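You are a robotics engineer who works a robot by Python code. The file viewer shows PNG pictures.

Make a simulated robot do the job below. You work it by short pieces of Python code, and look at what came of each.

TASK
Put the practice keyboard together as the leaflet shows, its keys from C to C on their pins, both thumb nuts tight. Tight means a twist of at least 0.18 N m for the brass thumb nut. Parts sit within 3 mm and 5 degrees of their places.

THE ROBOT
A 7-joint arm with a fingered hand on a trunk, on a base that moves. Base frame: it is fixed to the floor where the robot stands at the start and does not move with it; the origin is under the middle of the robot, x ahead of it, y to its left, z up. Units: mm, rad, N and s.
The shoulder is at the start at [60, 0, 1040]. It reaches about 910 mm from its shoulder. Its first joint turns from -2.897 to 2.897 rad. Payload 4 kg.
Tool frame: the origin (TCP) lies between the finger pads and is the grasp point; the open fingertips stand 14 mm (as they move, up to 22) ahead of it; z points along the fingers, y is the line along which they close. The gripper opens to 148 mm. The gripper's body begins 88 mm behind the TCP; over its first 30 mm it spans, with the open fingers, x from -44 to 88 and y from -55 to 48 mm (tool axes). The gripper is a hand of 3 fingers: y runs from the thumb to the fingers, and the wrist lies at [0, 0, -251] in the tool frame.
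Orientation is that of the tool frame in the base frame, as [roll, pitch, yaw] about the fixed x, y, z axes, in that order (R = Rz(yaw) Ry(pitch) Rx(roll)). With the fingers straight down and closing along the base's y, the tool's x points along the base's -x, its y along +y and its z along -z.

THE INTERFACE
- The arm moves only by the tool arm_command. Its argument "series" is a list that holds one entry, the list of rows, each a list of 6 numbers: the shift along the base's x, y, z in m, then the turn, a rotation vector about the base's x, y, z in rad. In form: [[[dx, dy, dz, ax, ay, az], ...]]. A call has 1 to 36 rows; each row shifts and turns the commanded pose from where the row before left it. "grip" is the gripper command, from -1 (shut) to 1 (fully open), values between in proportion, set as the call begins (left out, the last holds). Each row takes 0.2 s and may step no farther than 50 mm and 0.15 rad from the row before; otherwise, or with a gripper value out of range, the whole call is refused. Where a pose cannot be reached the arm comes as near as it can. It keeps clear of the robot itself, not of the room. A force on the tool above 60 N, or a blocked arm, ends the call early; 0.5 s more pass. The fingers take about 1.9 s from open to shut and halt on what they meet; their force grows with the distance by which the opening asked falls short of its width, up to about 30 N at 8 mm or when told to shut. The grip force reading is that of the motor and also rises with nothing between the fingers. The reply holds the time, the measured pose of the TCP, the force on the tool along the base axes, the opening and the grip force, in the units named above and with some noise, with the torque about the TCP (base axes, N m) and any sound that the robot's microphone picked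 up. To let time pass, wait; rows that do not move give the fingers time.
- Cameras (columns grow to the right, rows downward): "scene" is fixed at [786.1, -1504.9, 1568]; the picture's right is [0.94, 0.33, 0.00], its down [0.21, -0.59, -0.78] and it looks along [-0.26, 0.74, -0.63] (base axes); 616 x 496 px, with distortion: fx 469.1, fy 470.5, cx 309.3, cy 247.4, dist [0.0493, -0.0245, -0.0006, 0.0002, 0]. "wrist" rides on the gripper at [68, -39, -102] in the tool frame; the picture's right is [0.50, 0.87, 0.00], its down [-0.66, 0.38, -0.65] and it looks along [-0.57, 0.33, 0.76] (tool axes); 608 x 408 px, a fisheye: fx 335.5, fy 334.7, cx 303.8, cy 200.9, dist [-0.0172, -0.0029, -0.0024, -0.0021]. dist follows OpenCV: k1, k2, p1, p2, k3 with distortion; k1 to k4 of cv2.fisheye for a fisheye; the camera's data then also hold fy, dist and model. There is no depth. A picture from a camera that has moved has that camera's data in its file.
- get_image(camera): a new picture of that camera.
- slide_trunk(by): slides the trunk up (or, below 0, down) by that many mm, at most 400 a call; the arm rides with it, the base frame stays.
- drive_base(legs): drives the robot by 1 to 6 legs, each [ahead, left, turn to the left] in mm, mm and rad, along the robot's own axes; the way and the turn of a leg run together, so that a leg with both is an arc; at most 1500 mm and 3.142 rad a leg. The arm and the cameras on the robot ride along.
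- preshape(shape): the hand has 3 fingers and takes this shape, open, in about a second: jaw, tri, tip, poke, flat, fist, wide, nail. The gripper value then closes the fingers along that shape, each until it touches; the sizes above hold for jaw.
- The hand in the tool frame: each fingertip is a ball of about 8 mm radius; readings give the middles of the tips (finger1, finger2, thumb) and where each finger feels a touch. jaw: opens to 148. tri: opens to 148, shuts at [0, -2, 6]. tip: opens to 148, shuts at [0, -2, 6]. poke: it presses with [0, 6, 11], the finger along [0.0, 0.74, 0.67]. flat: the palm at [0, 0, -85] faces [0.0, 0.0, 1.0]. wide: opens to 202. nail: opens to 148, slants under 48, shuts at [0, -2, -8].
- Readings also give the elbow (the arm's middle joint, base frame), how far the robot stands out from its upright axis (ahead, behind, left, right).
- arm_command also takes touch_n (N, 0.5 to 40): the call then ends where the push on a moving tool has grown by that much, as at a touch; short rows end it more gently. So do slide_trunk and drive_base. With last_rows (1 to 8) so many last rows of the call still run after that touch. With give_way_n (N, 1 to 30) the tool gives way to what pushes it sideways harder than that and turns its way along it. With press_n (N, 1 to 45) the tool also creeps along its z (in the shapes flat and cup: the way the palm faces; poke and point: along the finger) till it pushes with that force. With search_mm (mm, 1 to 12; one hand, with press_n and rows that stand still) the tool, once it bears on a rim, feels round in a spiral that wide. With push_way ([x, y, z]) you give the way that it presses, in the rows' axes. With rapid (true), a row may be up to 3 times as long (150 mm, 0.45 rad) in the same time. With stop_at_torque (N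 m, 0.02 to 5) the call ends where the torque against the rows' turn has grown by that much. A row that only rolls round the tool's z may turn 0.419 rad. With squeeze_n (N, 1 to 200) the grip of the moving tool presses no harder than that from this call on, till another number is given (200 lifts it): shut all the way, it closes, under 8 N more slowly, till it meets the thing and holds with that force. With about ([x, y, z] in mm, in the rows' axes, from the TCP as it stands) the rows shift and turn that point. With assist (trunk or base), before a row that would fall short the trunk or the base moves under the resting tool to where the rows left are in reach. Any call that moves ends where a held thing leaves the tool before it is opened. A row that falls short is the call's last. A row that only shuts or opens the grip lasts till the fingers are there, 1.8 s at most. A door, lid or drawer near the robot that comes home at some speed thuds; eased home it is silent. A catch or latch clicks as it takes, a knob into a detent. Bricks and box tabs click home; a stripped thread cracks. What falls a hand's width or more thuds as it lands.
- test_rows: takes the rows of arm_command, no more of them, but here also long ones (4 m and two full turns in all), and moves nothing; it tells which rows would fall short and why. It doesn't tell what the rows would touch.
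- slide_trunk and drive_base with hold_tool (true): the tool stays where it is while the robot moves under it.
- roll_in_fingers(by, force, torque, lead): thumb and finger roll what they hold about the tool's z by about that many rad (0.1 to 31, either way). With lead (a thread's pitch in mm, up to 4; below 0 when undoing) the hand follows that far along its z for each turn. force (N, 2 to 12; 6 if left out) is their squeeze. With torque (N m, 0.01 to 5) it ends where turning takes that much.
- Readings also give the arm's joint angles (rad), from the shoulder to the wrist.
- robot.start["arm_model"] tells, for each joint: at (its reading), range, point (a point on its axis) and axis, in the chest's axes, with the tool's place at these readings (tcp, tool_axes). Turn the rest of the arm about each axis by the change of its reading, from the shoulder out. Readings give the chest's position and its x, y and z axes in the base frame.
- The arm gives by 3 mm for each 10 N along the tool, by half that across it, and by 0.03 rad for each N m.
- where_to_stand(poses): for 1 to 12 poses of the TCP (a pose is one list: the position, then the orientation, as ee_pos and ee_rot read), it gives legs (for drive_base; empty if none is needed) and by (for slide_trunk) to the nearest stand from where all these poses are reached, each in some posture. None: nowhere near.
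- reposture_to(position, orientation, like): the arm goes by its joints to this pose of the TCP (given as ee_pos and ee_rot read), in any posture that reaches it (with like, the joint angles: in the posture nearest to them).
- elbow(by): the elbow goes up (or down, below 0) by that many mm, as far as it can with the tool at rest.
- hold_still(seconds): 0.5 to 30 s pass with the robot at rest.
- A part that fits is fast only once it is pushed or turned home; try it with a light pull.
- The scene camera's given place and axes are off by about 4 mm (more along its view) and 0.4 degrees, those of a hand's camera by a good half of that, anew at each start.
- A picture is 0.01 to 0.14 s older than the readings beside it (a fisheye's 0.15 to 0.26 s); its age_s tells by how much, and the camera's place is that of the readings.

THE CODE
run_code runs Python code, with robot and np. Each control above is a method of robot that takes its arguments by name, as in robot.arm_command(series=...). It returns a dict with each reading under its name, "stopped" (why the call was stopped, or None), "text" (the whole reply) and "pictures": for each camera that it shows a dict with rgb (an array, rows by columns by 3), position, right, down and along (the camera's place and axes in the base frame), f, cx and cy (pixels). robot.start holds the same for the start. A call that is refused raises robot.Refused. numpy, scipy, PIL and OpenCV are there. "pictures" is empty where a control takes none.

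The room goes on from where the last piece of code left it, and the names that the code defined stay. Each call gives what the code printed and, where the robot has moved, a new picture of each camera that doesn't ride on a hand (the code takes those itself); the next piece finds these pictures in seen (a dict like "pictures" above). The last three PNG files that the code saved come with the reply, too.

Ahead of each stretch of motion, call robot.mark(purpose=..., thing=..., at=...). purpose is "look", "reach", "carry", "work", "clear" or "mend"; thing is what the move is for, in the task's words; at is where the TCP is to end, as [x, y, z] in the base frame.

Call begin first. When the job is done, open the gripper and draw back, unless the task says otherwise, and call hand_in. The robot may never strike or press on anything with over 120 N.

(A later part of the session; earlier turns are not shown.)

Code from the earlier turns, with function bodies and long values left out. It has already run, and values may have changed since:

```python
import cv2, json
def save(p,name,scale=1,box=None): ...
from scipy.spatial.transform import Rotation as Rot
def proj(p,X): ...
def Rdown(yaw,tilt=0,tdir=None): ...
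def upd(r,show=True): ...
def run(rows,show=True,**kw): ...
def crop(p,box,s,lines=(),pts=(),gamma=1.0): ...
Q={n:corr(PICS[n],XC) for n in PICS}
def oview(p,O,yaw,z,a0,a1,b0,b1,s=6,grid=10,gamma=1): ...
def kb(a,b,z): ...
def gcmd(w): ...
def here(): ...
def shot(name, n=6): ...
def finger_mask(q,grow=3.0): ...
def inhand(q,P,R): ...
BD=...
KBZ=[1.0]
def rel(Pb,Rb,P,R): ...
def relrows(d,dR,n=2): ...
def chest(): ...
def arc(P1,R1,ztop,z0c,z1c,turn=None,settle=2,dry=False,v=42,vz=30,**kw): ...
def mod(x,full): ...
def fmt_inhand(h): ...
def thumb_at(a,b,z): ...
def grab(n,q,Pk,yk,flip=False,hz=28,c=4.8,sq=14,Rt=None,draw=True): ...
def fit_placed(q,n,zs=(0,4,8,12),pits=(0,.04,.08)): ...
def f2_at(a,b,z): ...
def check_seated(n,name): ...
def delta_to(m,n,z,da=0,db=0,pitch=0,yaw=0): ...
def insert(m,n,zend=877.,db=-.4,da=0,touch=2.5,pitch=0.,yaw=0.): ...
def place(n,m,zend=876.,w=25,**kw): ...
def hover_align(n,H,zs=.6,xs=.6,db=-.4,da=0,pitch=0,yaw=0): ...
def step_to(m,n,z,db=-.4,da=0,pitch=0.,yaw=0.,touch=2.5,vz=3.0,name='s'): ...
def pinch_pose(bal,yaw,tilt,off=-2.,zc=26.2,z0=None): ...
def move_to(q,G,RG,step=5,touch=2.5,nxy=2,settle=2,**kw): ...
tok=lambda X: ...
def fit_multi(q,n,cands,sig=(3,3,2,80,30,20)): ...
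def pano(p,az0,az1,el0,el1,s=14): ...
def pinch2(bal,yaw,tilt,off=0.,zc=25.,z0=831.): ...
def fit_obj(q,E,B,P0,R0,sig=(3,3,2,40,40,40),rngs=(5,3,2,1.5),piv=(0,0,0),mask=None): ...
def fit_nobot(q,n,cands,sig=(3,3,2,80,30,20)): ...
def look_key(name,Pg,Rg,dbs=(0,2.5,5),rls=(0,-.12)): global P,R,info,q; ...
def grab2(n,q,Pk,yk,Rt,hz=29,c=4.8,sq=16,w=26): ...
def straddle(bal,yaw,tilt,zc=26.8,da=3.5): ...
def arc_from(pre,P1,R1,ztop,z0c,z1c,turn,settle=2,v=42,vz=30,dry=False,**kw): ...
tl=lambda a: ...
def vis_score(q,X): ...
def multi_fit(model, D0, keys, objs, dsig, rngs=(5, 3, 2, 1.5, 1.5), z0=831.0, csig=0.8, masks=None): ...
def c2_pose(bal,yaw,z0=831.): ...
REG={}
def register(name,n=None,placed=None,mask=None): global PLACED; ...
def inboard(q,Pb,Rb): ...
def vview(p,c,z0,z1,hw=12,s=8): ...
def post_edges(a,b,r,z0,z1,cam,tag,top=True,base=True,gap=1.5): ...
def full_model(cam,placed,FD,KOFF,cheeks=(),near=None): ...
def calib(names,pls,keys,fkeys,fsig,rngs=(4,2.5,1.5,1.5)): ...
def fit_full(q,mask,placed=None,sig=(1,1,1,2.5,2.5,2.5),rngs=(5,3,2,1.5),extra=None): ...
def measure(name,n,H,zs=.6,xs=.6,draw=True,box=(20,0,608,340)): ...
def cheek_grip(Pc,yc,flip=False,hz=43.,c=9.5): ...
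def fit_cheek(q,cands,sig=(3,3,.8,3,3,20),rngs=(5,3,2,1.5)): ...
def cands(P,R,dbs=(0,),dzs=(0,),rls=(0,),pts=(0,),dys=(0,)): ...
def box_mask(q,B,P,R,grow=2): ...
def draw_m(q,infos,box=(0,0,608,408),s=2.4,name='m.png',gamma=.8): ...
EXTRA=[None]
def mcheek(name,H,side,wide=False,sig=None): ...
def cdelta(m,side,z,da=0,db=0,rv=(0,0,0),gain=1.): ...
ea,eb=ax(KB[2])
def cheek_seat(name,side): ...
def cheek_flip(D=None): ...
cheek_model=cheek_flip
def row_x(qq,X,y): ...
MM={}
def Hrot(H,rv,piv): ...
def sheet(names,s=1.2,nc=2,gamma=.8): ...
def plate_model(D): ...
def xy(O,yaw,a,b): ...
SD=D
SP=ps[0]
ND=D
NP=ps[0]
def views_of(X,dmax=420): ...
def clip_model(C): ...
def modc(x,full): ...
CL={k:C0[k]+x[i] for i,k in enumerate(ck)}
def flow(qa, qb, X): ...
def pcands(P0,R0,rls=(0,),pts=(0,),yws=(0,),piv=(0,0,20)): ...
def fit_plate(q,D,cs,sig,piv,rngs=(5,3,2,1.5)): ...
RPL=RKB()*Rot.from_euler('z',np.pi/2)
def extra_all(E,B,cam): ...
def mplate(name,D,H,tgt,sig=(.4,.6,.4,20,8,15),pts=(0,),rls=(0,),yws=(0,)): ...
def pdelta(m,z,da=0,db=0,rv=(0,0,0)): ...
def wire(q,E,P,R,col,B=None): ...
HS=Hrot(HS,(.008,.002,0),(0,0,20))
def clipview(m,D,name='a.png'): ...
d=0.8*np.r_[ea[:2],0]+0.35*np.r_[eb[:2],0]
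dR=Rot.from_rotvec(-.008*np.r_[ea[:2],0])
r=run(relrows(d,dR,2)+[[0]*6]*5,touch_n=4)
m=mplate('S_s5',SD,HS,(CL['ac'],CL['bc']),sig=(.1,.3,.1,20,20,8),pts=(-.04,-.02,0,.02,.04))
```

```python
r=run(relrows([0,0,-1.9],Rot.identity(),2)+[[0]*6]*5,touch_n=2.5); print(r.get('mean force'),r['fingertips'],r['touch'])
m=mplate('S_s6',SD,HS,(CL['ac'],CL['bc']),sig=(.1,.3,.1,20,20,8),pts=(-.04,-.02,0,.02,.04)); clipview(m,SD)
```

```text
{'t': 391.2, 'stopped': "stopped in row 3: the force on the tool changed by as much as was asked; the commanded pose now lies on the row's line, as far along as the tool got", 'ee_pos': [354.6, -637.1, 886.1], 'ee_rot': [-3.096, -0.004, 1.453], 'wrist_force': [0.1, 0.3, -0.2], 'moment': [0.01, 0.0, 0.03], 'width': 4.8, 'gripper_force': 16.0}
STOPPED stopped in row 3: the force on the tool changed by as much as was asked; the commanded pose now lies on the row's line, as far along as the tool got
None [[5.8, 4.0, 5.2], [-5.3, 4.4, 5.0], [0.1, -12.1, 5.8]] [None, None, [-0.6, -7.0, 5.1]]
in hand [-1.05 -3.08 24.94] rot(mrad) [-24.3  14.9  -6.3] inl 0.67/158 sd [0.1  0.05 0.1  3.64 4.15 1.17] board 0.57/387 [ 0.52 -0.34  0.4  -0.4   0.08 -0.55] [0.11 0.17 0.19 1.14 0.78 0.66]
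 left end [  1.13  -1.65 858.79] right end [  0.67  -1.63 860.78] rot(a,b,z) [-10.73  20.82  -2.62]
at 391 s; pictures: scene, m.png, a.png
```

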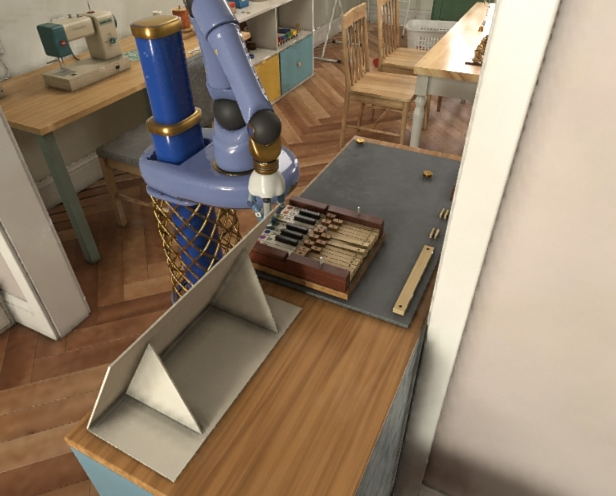

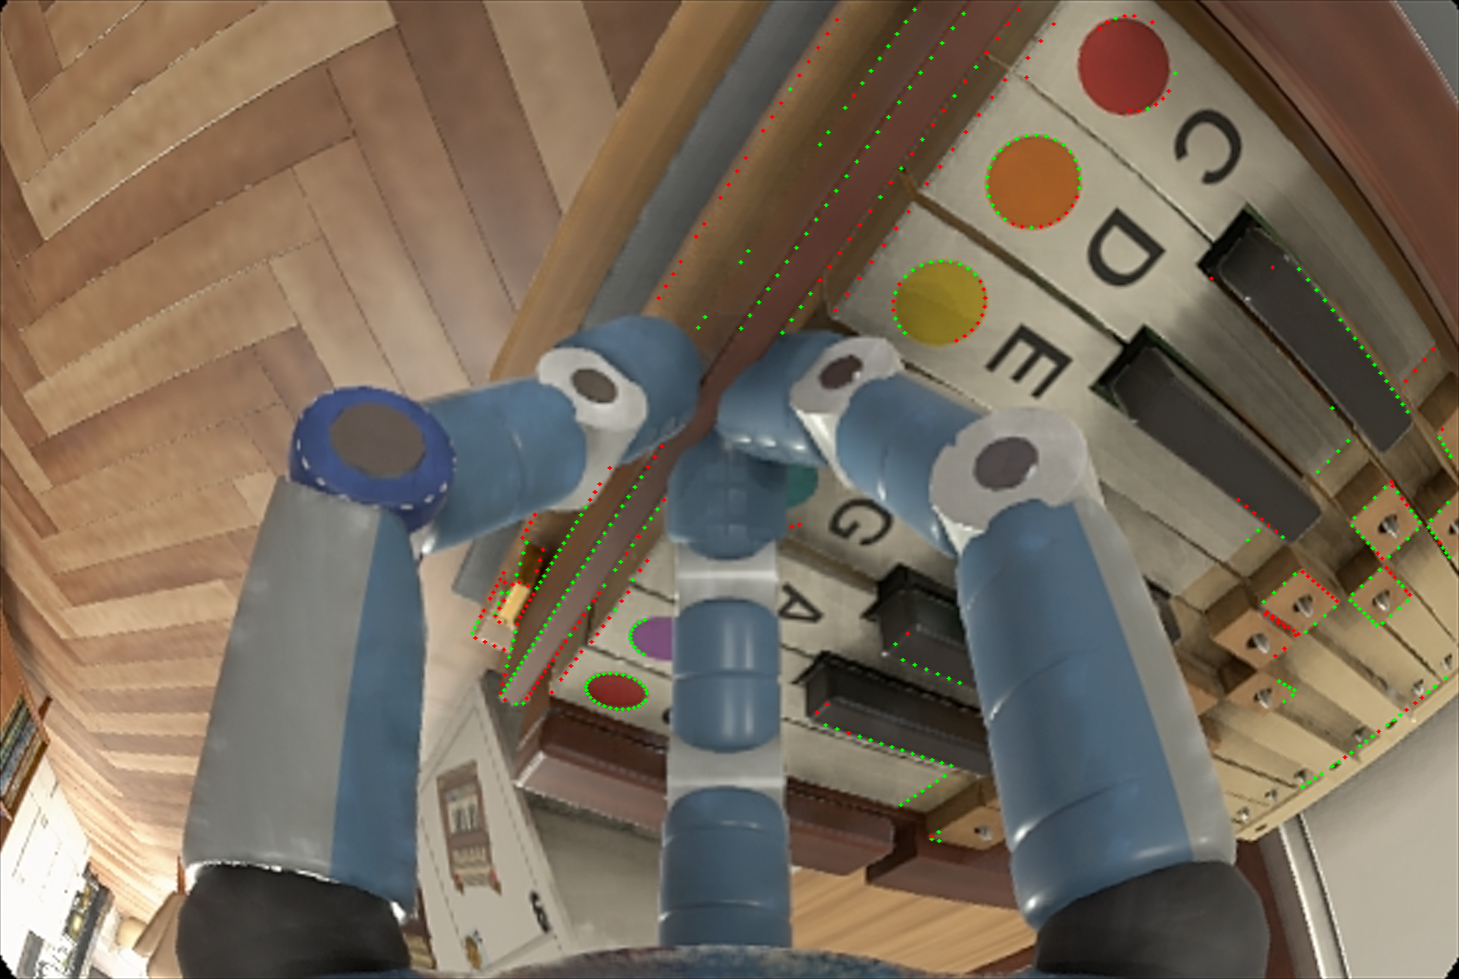

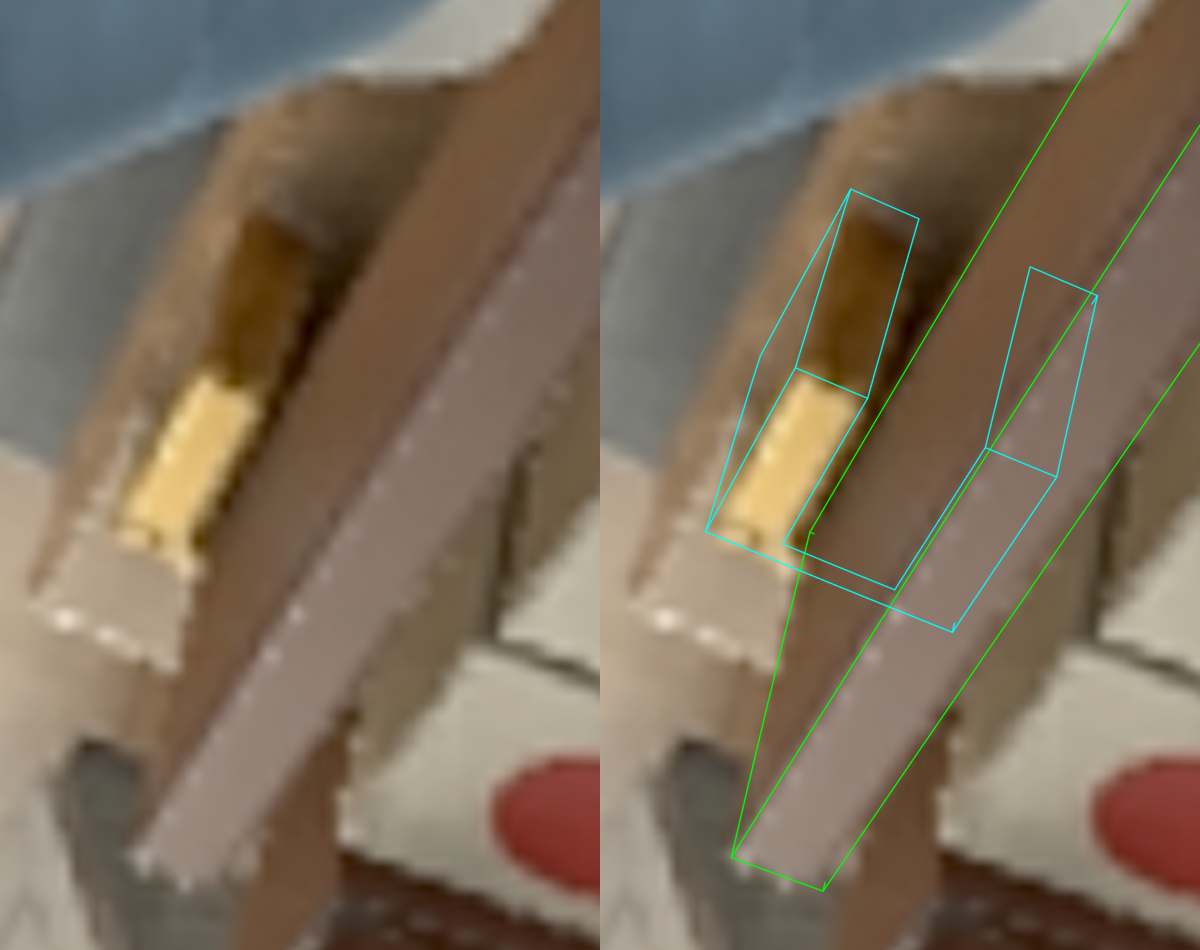

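```python
P,R=here()
robot.mark(purpose="clear",thing="key slip",at=[float(v) for v in P+[0,0,20]])
r=run([[0]*6]*3+[[0,0,.004,0,0,0],[0,0,.008,0,0,0],[0,0,.008,0,0,0]]+[[0]*6]*2,grip=gcmd(12)); print(r['text'][-160:])
q=shot('S_rel')
def plate_seat(name,D,tgt,zb,sig=(1,1,3,20,10,5),dz=(0,4,8),pts=(0,)):
    q=Q[name]; P0=kb(tgt[0],tgt[1],zb+KBZ[0]); E,B=plate_model(D)
    Pb,Rb,ib=fit_full(q,finger_mask(q)|box_mask(q,B,P0,RPL),extra=EXTRA[0]); R0=Rb*Rot.from_euler('z',np.pi/2); P0=Pb+Rb.apply([tgt[0],tgt[1],zb-860])
    E=[e for e in E if e[3] not in('endb',)]
    P,R,ik=max((fit_obj(q,E,B,P0+[0,0,z],R0*Rot.from_rotvec([0,p,0]),sig,piv=(0,0,D['h']/2)) for z in dz for p in pts),key=lambda t:t[2]['score'])
    p,r=rel(Pb,Rb,P,R); l=D['L']/2; eL=p+r.apply([l,0,0])-[tgt[0],tgt[1]+l,zb]; eR=p+r.apply([-l,0,0])-[tgt[0],tgt[1]-l,zb]
    print('seat: left end',eL,'right end',eR,'rot(a,b,z)',(r*Rot.from_euler('z',-np.pi/2)).as_rotvec()*1000,'inl %.2f %.2f'%(ik['inl'],ib['inl']),ik['sd']); draw_m(q,(ik,ib))
    return dict(q=q,P=P,R=R,Pb=Pb,Rb=Rb,p=p,r=r,ik=ik,ib=ib,eL=eL,eR=eR)
ms=plate_seat('S_rel',SD,(CL['ac'],CL['bc']),BD['zb'],pts=(-.06,0,.06)); clipview(ms,SD)
```

```text
{'t': 393.6, 'stopped': None, 'ee_pos': [354.5, -636.5, 906.3], 'ee_rot': [-3.096, -0.004, 1.453], 'wrist_force': [1.1, -0.8, 0.1], 'moment': [-0.01, -0.01, -0.02], 'width': 13.3, 'gripper_force': 0.2}
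12]
stands out: [377.0, 319.0, 320.0, 313.0]
chest position: [76.1, -357.2, 1037.6]
chest axes: [[0.9936, -0.1125, 0.0], [0.1125, 0.9936, 0.0], [0.0, 0.0, 1.0]]
seat: left end [0.21 0.13 1.71] right end [0.28 0.13 1.37] rot(a,b,z) [1.82 1.77 0.4 ] inl 0.73 0.62 [0.91 0.19 0.98 4.33 8.43 1.79]
at 394 s; pictures: scene, m.png, a.png
```

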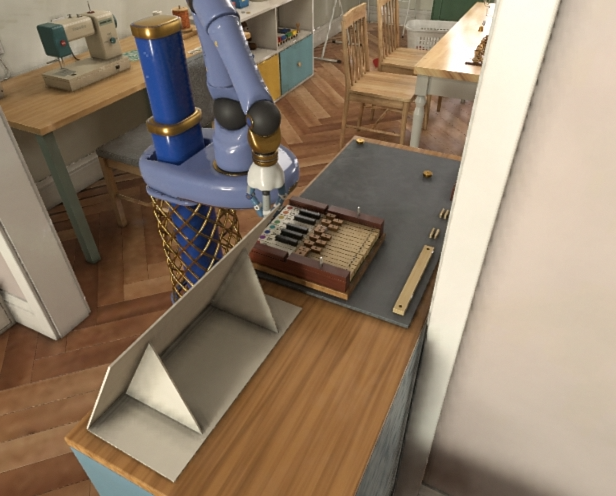

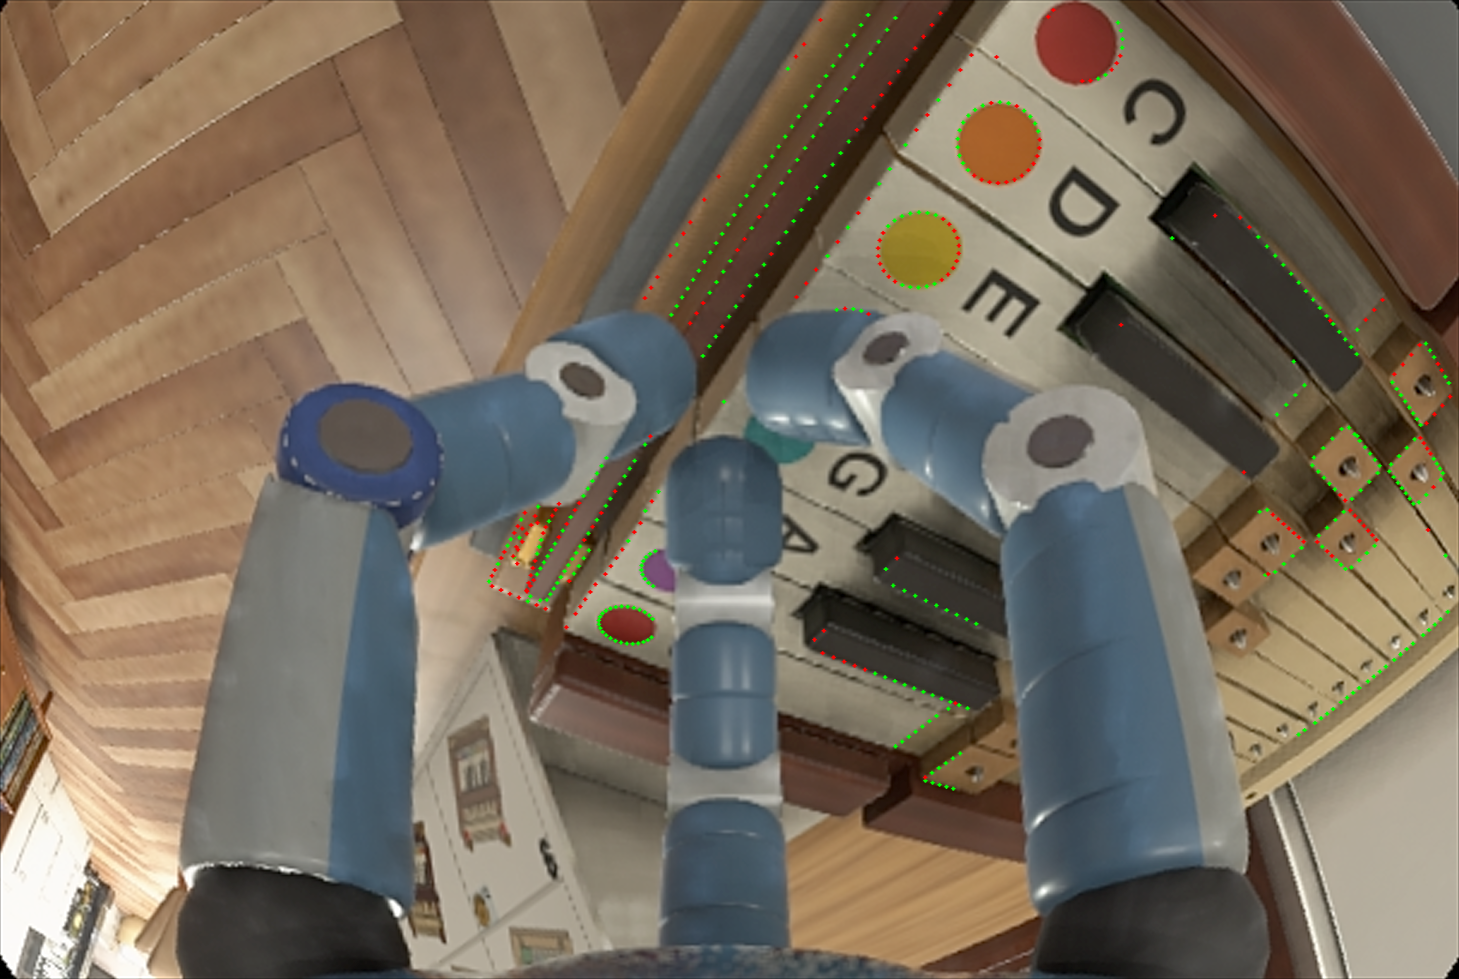

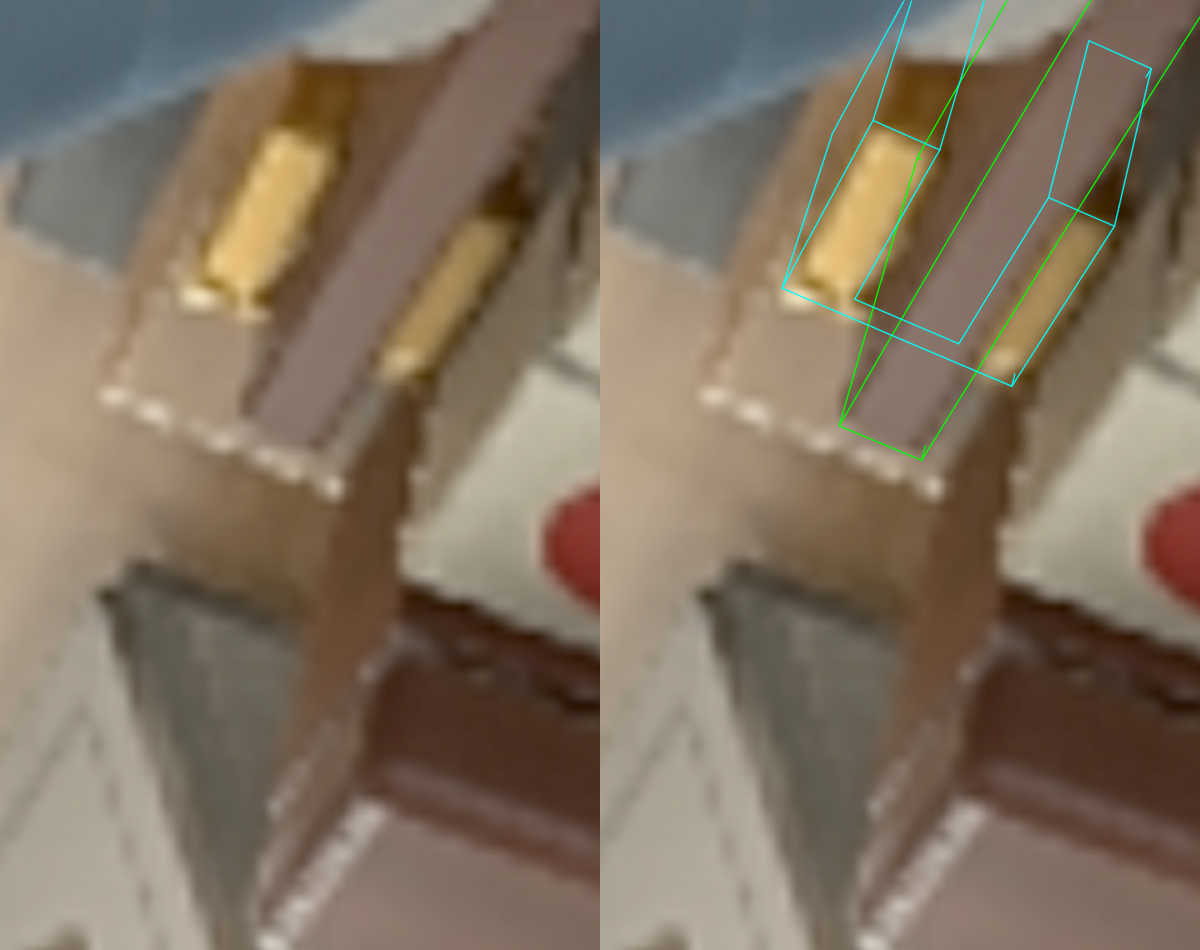

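```python
def faceview(q,P,R,y,x0,x1,z0,z1,s=6,grid=10,gamma=.7):
    Xg,Zg=np.meshgrid(np.arange(x1,x0,-1/s),np.arange(z1,z0,-1/s))
    uv=proj(q,P+R.apply(np.c_[Xg.ravel(),np.full(Xg.size,y),Zg.ravel()])).astype(np.float32).reshape(*Xg.shape,2)
    im=cv2.remap(q['rgb'],uv[...,0],uv[...,1],cv2.INTER_CUBIC); im=(255*(im/255.)**gamma).astype(np.uint8)
    for x in np.arange(np.ceil(x0/grid)*grid,x1,grid):
        u=int(round((x1-x)*s)); im[::8,u:u+1]=(0,255,255); cv2.putText(im,str(int(x)),(u+1,11),0,.36,(255,255,0),1)
    for z in np.arange(np.ceil(z0/grid)*grid,z1,grid):
        v=int(round((z1-z)*s)); im[v:v+1,::8]=(0,255,255)
    return im
offs={'As_low':[0.3,0.8,-0.3],'As_pre':[0,.5,-.7],'As_sl1':[-.4,-.9,.9],'As_sl2':[.8,-.2,-.3],'C2_pre':[-.1,.2,0],'k3c':[-.6,-.1,-.7]}
save(np.vstack([faceview(Q[n],NP[0]+offs[n],NP[1],2.8,-130,130,-5,47,s=5.5) for n in ['As_low','As_sl1','As_sl2','k3c']]),'a.png')
ims=[oview(Q[n],NP[0][:2]+offs[n][:2],1.449,841+offs[n][2],-130,130,-12,14,s=5.5,gamma=.7) for n in ['As_pre','As_low','As_sl1','C2_pre','k3c']]
ims+=[oview(Q[n],SP[0][:2],1.452,841.4,-130,130,-12,14,s=5.5,gamma=.7) for n in ['Gs_m2','S_lift2']]
save(np.vstack(ims),'b.png')
```

```text
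at 394 s; pictures: a.png, b.png
```

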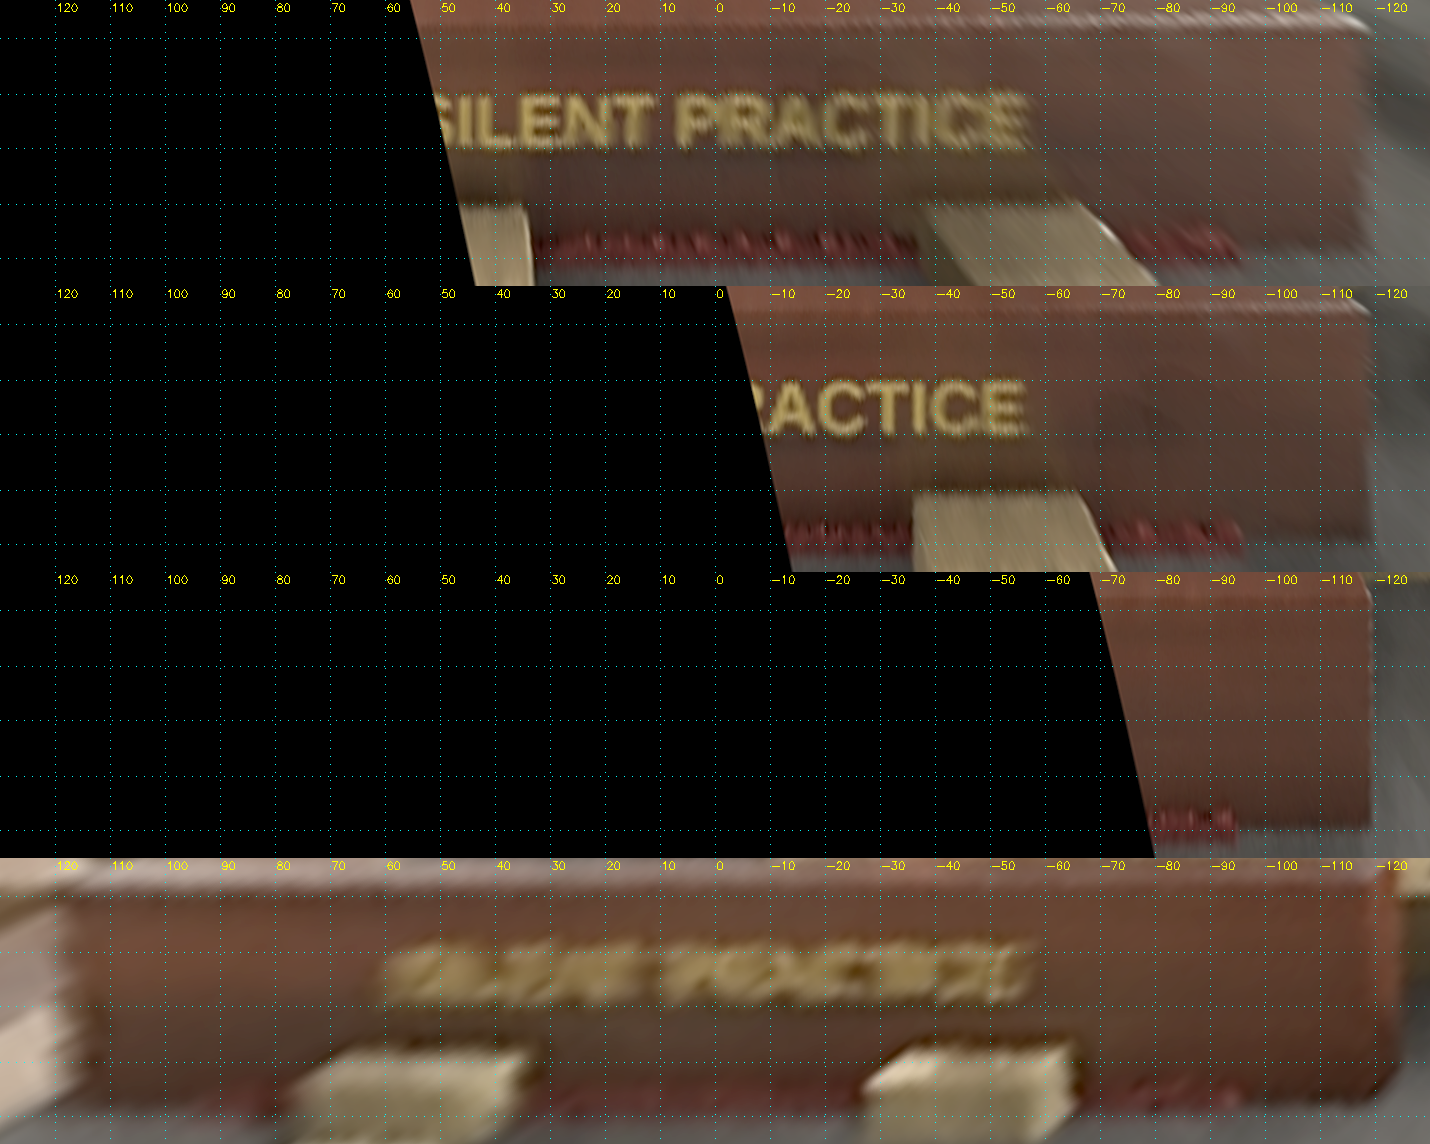

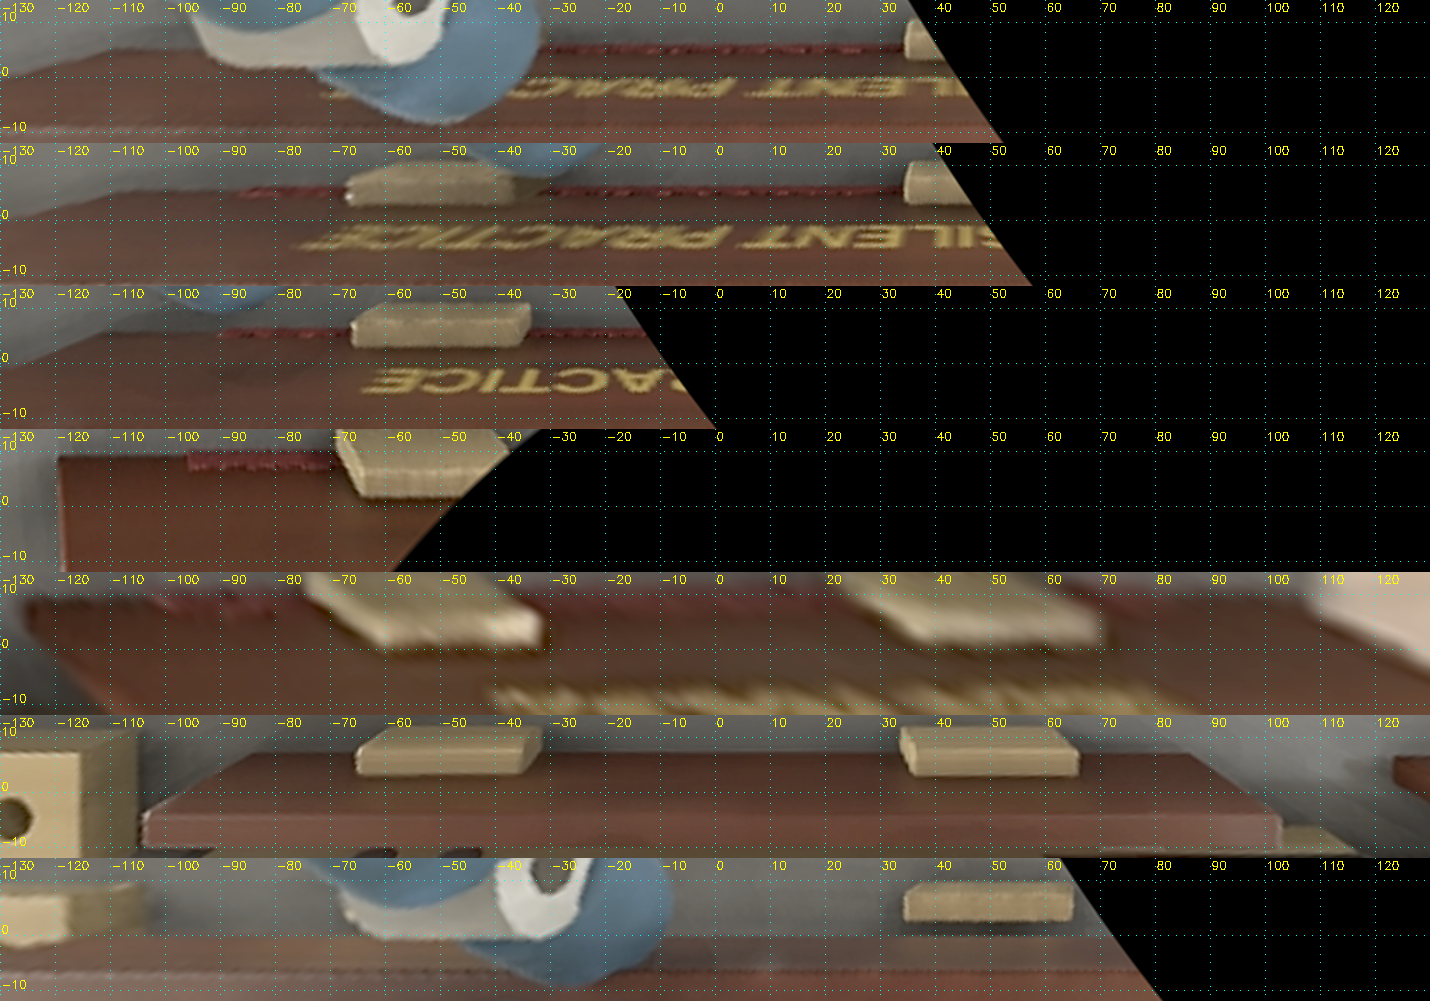

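```python
ND['L']=236.4; NP=(NP[0]+NP[1].apply([-.6,0,0]),NP[1])
REG['S_rel']=inboard(Q['S_rel'],ms['Pb'],ms['Rb'])
for n in ['S_hov','R_rel','L_rel','R_hov2']:
    q=Q[n]; mk=finger_mask(q)
    if n=='S_hov': mk=mk|box_mask(q,plate_model(SD)[1],q['P']+q['R'].apply(HS[0]),q['R']*HS[1])
    if n=='R_hov2': mk=mk|box_mask(q,cheek_model()[1],MM[n]['P'],MM[n]['R'])
    Pb,Rb,ib=fit_full(q,mk,extra=EXTRA[0]); REG[n]=inboard(q,Pb,Rb); print(n,ib['inl'],ib['x'],REG[n]['position'])
ims=[]
for n,b in [('S_rel',22.3),('S_hov',22.3),('L_rel',22.3),('R_hov2',22.3),('S_rel',-195.7),('S_hov',-195.7),('R_rel',-195.7),('L_rel',-195.7)]:
    im=oview(REG[n],(0,0),0,892.4,-36,-1,b-17,b+17,s=10,grid=5,gamma=.6).copy(); cv2.putText(im,n,(5,330),0,.6,(255,255,0),2); ims.append(im[:340,:350])
save(np.vstack([np.hstack(ims[i:i+4]) for i in range(0,8,4)]),'a.png')
yN=NP[1].as_euler('xyz')[2]
for tilt in (.06,.08,.1,.12):
    RG=Rdown(yN-np.pi,tilt,yN-np.pi/2); G=NP[0]+[0,0,ND['h']+24]+NP[1].apply([0,-0.5+24*tilt,0])
    print(tilt,end=' '); arc(G,RG,950,945,930,dry=True)
```

```text
S_hov 0.6044776119402985 [ 0.92 -0.6   0.77  0.21 -1.45  0.17] [-169.52  -18.86  998.99]
R_rel 0.772020725388601 [-0.58 -0.6   0.5  -0.08 -0.44  0.48] [  78.27 -176.16 1004.39]
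L_rel 0.799163179916318 [ 0.1  -0.06  0.46 -1.33 -2.83  1.14] [ -64.76   -0.25 1007.26]
R_hov2 0.7852882703777336 [-0.25  0.84  0.46  0.26 -1.58  0.04] [  74.51 -177.58 1063.43]
0.06 23 would fall short: row 19, 20 (row 19: the arm is stretched; short by 14.0 mm and 0.0 rad; the last pose is in reach with the trunk moved by 100.0 mm; with assist the robot looks for a place from which the rows are in reach)
fingertips at the last pose, as now bent (base frame): [[800.0, -181.0, 892.0], [798.0, -204.0, 891.0], [778.0, -190.0, 891.0]]
0.08 23 would fall short: row 19, 20 (row 19: the arm is stretched; short by 9.0 mm and 0.0 rad; the last pose is in reach with the trunk moved by 50.0 mm; with assist the robot looks for a place from which the rows are in reach)
fingertips at the last pose, as now bent (base frame): [[800.0, -181.0, 892.0], [798.0, -204.0, 891.0], [778.0, -190.0, 891.0]]
0.1 23 would fall short: row 20 (row 20: the arm is stretched; short by 11.0 mm and 0.0 rad; another posture of the arm reaches the last pose; with assist the robot looks for a place from which the rows are in reach)
fingertips at the last pose, as now bent (base frame): [[799.0, -181.0, 893.0], [796.0, -204.0, 892.0], [777.0, -190.0, 890.0]]
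0.12 23 every row is in reach
fingertips at the last pose, as now bent (base frame): [[799.0, -180.0, 893.0], [796.0, -203.0, 892.0], [777.0, -188.0, 890.0]]
at 394 s; pictures: scene, a.png
```

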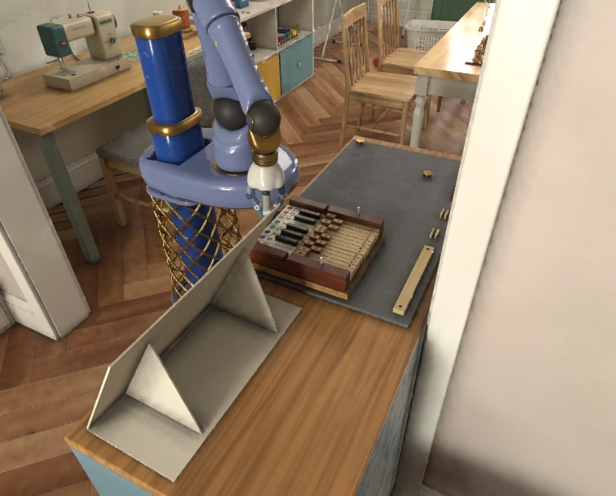

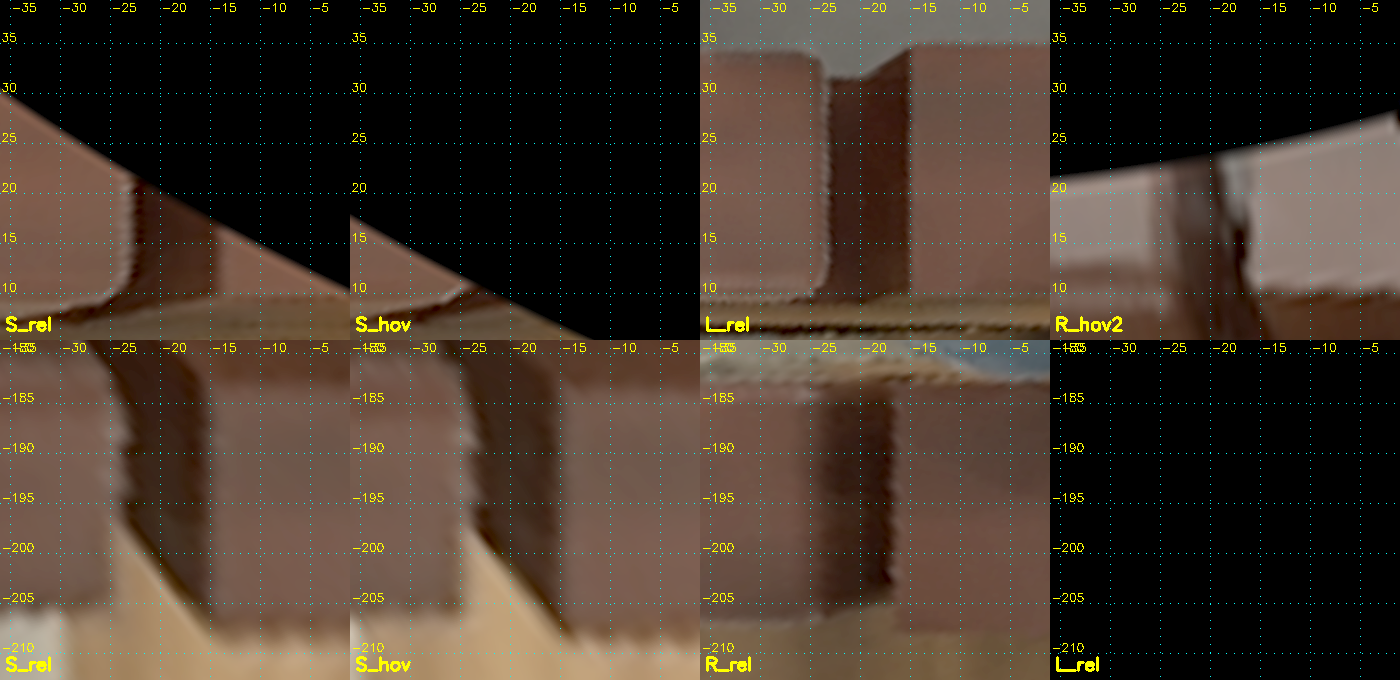

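```python
tilt=.09; RG=Rdown(yN-np.pi,tilt,yN-np.pi/2); G=NP[0]+[0,0,ND['h']+23]+NP[1].apply([0,-1.5+23*tilt,0]); print(G)
robot.mark(purpose="reach",thing="name board",at=[float(v) for v in G])
r=upd(robot.slide_trunk(by=55),True); print(r['chest position'],r['ee_pos'])
P,R=here()
arc(G,RG,P[2],P[2]-1,935,dry=True)
```

```text
[ 791.54 -189.76  896.28]
{'t': 394.9, 'stopped': None, 'ee_pos': [355.2, -636.4, 960.9], 'ee_rot': [-3.096, -0.004, 1.453], 'wrist_force': [-1.0, 0.7, 0.3], 'moment': [-0.01, -0.01, -0.02], 'width': 13.3, 'gripper_force': 0.1}
[76.3, -356.9, 1092.4] [355.2, -636.4, 960.9]
21 every row is in reach
fingertips at the last pose, as now bent (base frame): [[800.0, -180.0, 893.0], [798.0, -202.0, 892.0], [778.0, -188.0, 891.0]]
at 395 s; pictures: scene
```

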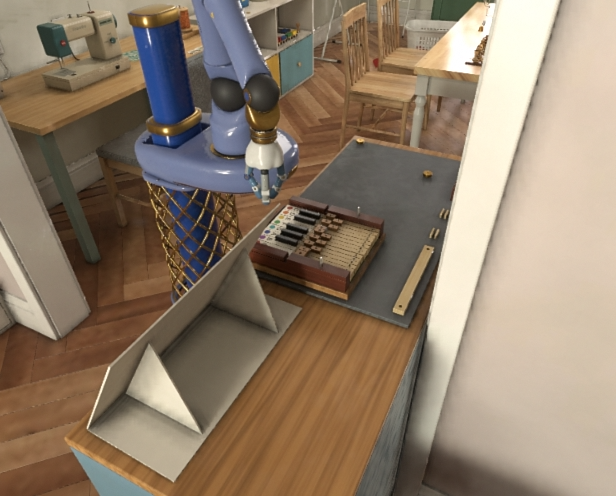

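```python
q=shot('S_up'); save(crop(q,(0,0,608,408),2.4,gamma=.8),'a.png')
P,R=here()
r=arc(G,RG,P[2],P[2]-1,935,grip=gcmd(30),settle=3)
q=shot('N_pre')
E,B=plate_model(ND); Pn,Rn,ik=fit_obj(q,E,B,NP[0],NP[1],(1.5,1.5,1,8,3,6),piv=(0,0,20))
print(Pn-NP[0],(Rn*NP[1].inv()).as_rotvec()*1000,ik['inl'],ik['n'],ik['sd'],ik['tags']); draw_m(q,(ik,))
```

```text
{'t': 399.8, 'stopped': None, 'ee_pos': [791.8, -189.0, 894.6], 'ee_rot': [3.052, -0.001, 1.447], 'wrist_force': [-0.3, -1.0, 0.8], 'moment': [-0.01, 0.02, 0.0], 'width': 31.9, 'gripper_force': 0.0}
rows 24 err [ 0.81  1.38 -0.98] [ 0.3  1.1 -0.9] j [-0.276, 1.312, 0.553, 0.422, -0.581, 1.389, 0.51] tips [[19.7, 11.6, 4.7], [-20.0, 10.5, 5.8], [0.8, -22.9, 6.3]] None
[-1.09  1.22 -0.89] [1.43 8.74 1.71] 0.7040358744394619 223 [1.02 0.22 0.67 2.98 2.81 1.21] {'bot': (31, 53), 'btnend': (14, 16), 'end': (2, 2), 'top': (110, 152)}
at 400 s; pictures: scene, a.png, m.png
```

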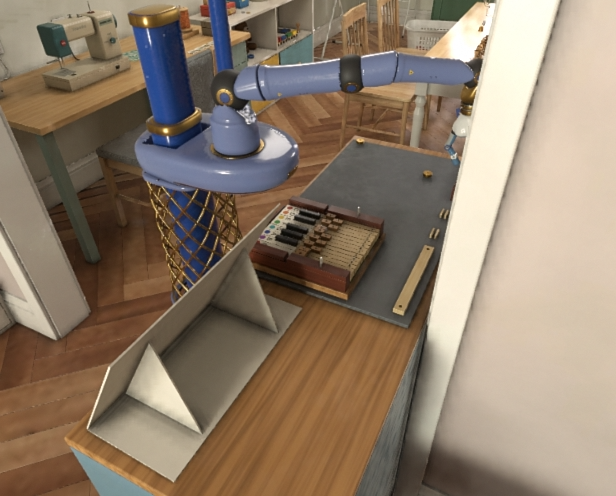

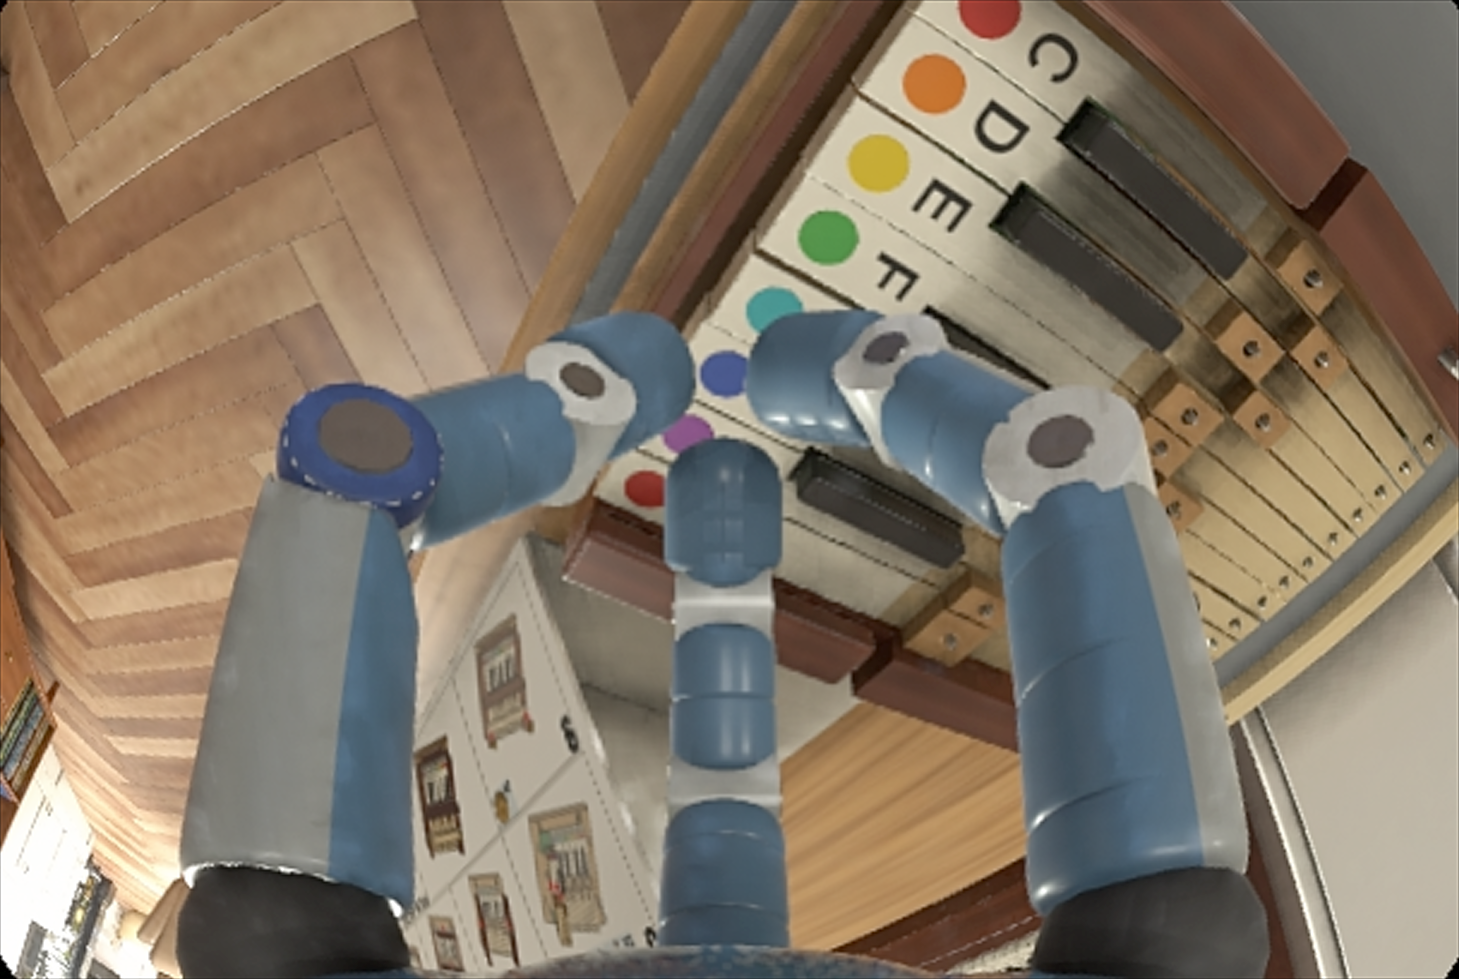

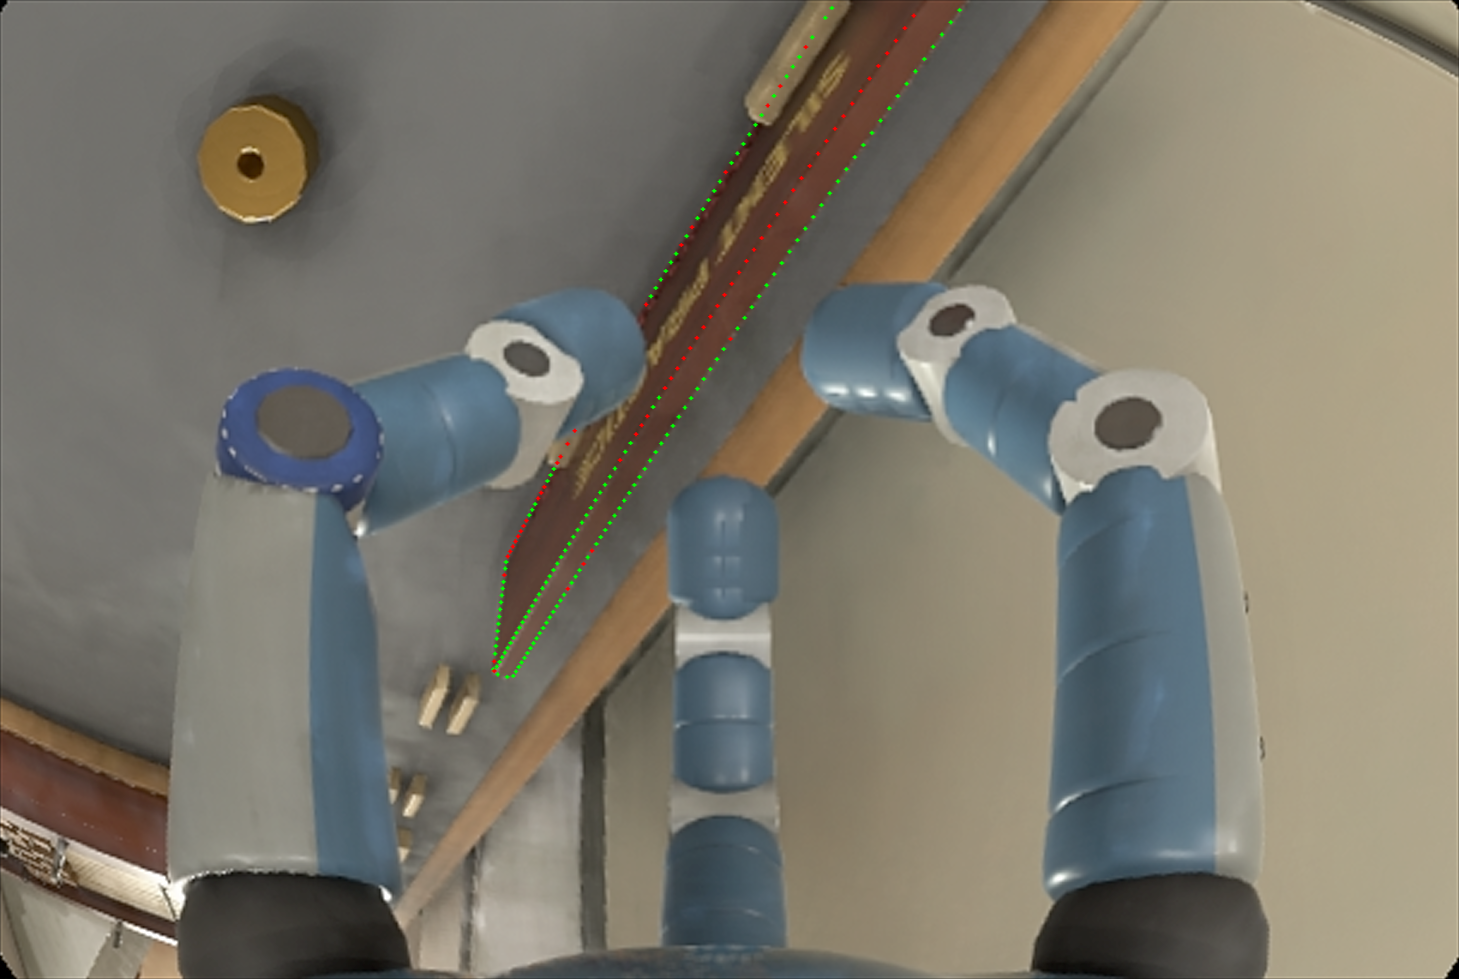

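```python
save(faceview(q,Pn,Rn,2.8,-130,80,-5,47,s=6.5),'a.png')
G=Pn+[0,0,ND['h']-0.8]+NP[1].apply([0,-.5,0]); print(G,G-q['P'])
robot.mark(purpose="reach",thing="name board",at=[float(v) for v in G])
r=move_to(q,G,RG,step=6,settle=2,touch=3)
q=shot('N_low'); Pn2,Rn2,ik=fit_obj(q,E,B,Pn,Rn,(1.,1.,.6,8,3,6),piv=(0,0,20))
print(q['P'],Pn2-NP[0],(Rn2*NP[1].inv()).as_rotvec()*1000,ik['inl'],ik['n'],ik['sd'],ik['tags']); draw_m(q,(ik,)); print(fmt_inhand(inhand(q,Pn2,Rn2)), 'top in tool',q['R'].inv().apply(Pn2+Rn2.apply([0,0,ND['h']])-q['P']))
```

```text
[ 791.52 -188.68  871.58] [ -0.83  -0.3  -23.71]
{'t': 401.3, 'stopped': None, 'ee_pos': [791.1, -191.1, 873.5], 'ee_rot': [3.052, -0.001, 1.447], 'wrist_force': [0.7, -0.4, -0.2], 'moment': [-0.04, 0.0, -0.01], 'width': 31.9, 'gripper_force': 0.1}
[0.05, -0.04, -0.07] [[19.7, 11.6, 4.7], [-20.0, 10.5, 5.8], [0.8, -22.9, 6.3]] None
[ 790.77 -190.35  873.99] [-1.67  0.63 -0.68] [ 0.83 14.58 -1.43] 0.7623318385650224 223 [0.77 0.17 0.44 2.39 2.62 1.29] {'bot': (35, 61), 'btnend': (12, 16), 'end': (0, 1), 'top': (123, 145)}
in hand [ 1.08 -4.36 43.45] rot(mrad) [103.6   1.5  -0.5] top in tool [1.14 0.02 1.4 ]
at 401 s; pictures: scene, a.png, m.png
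```

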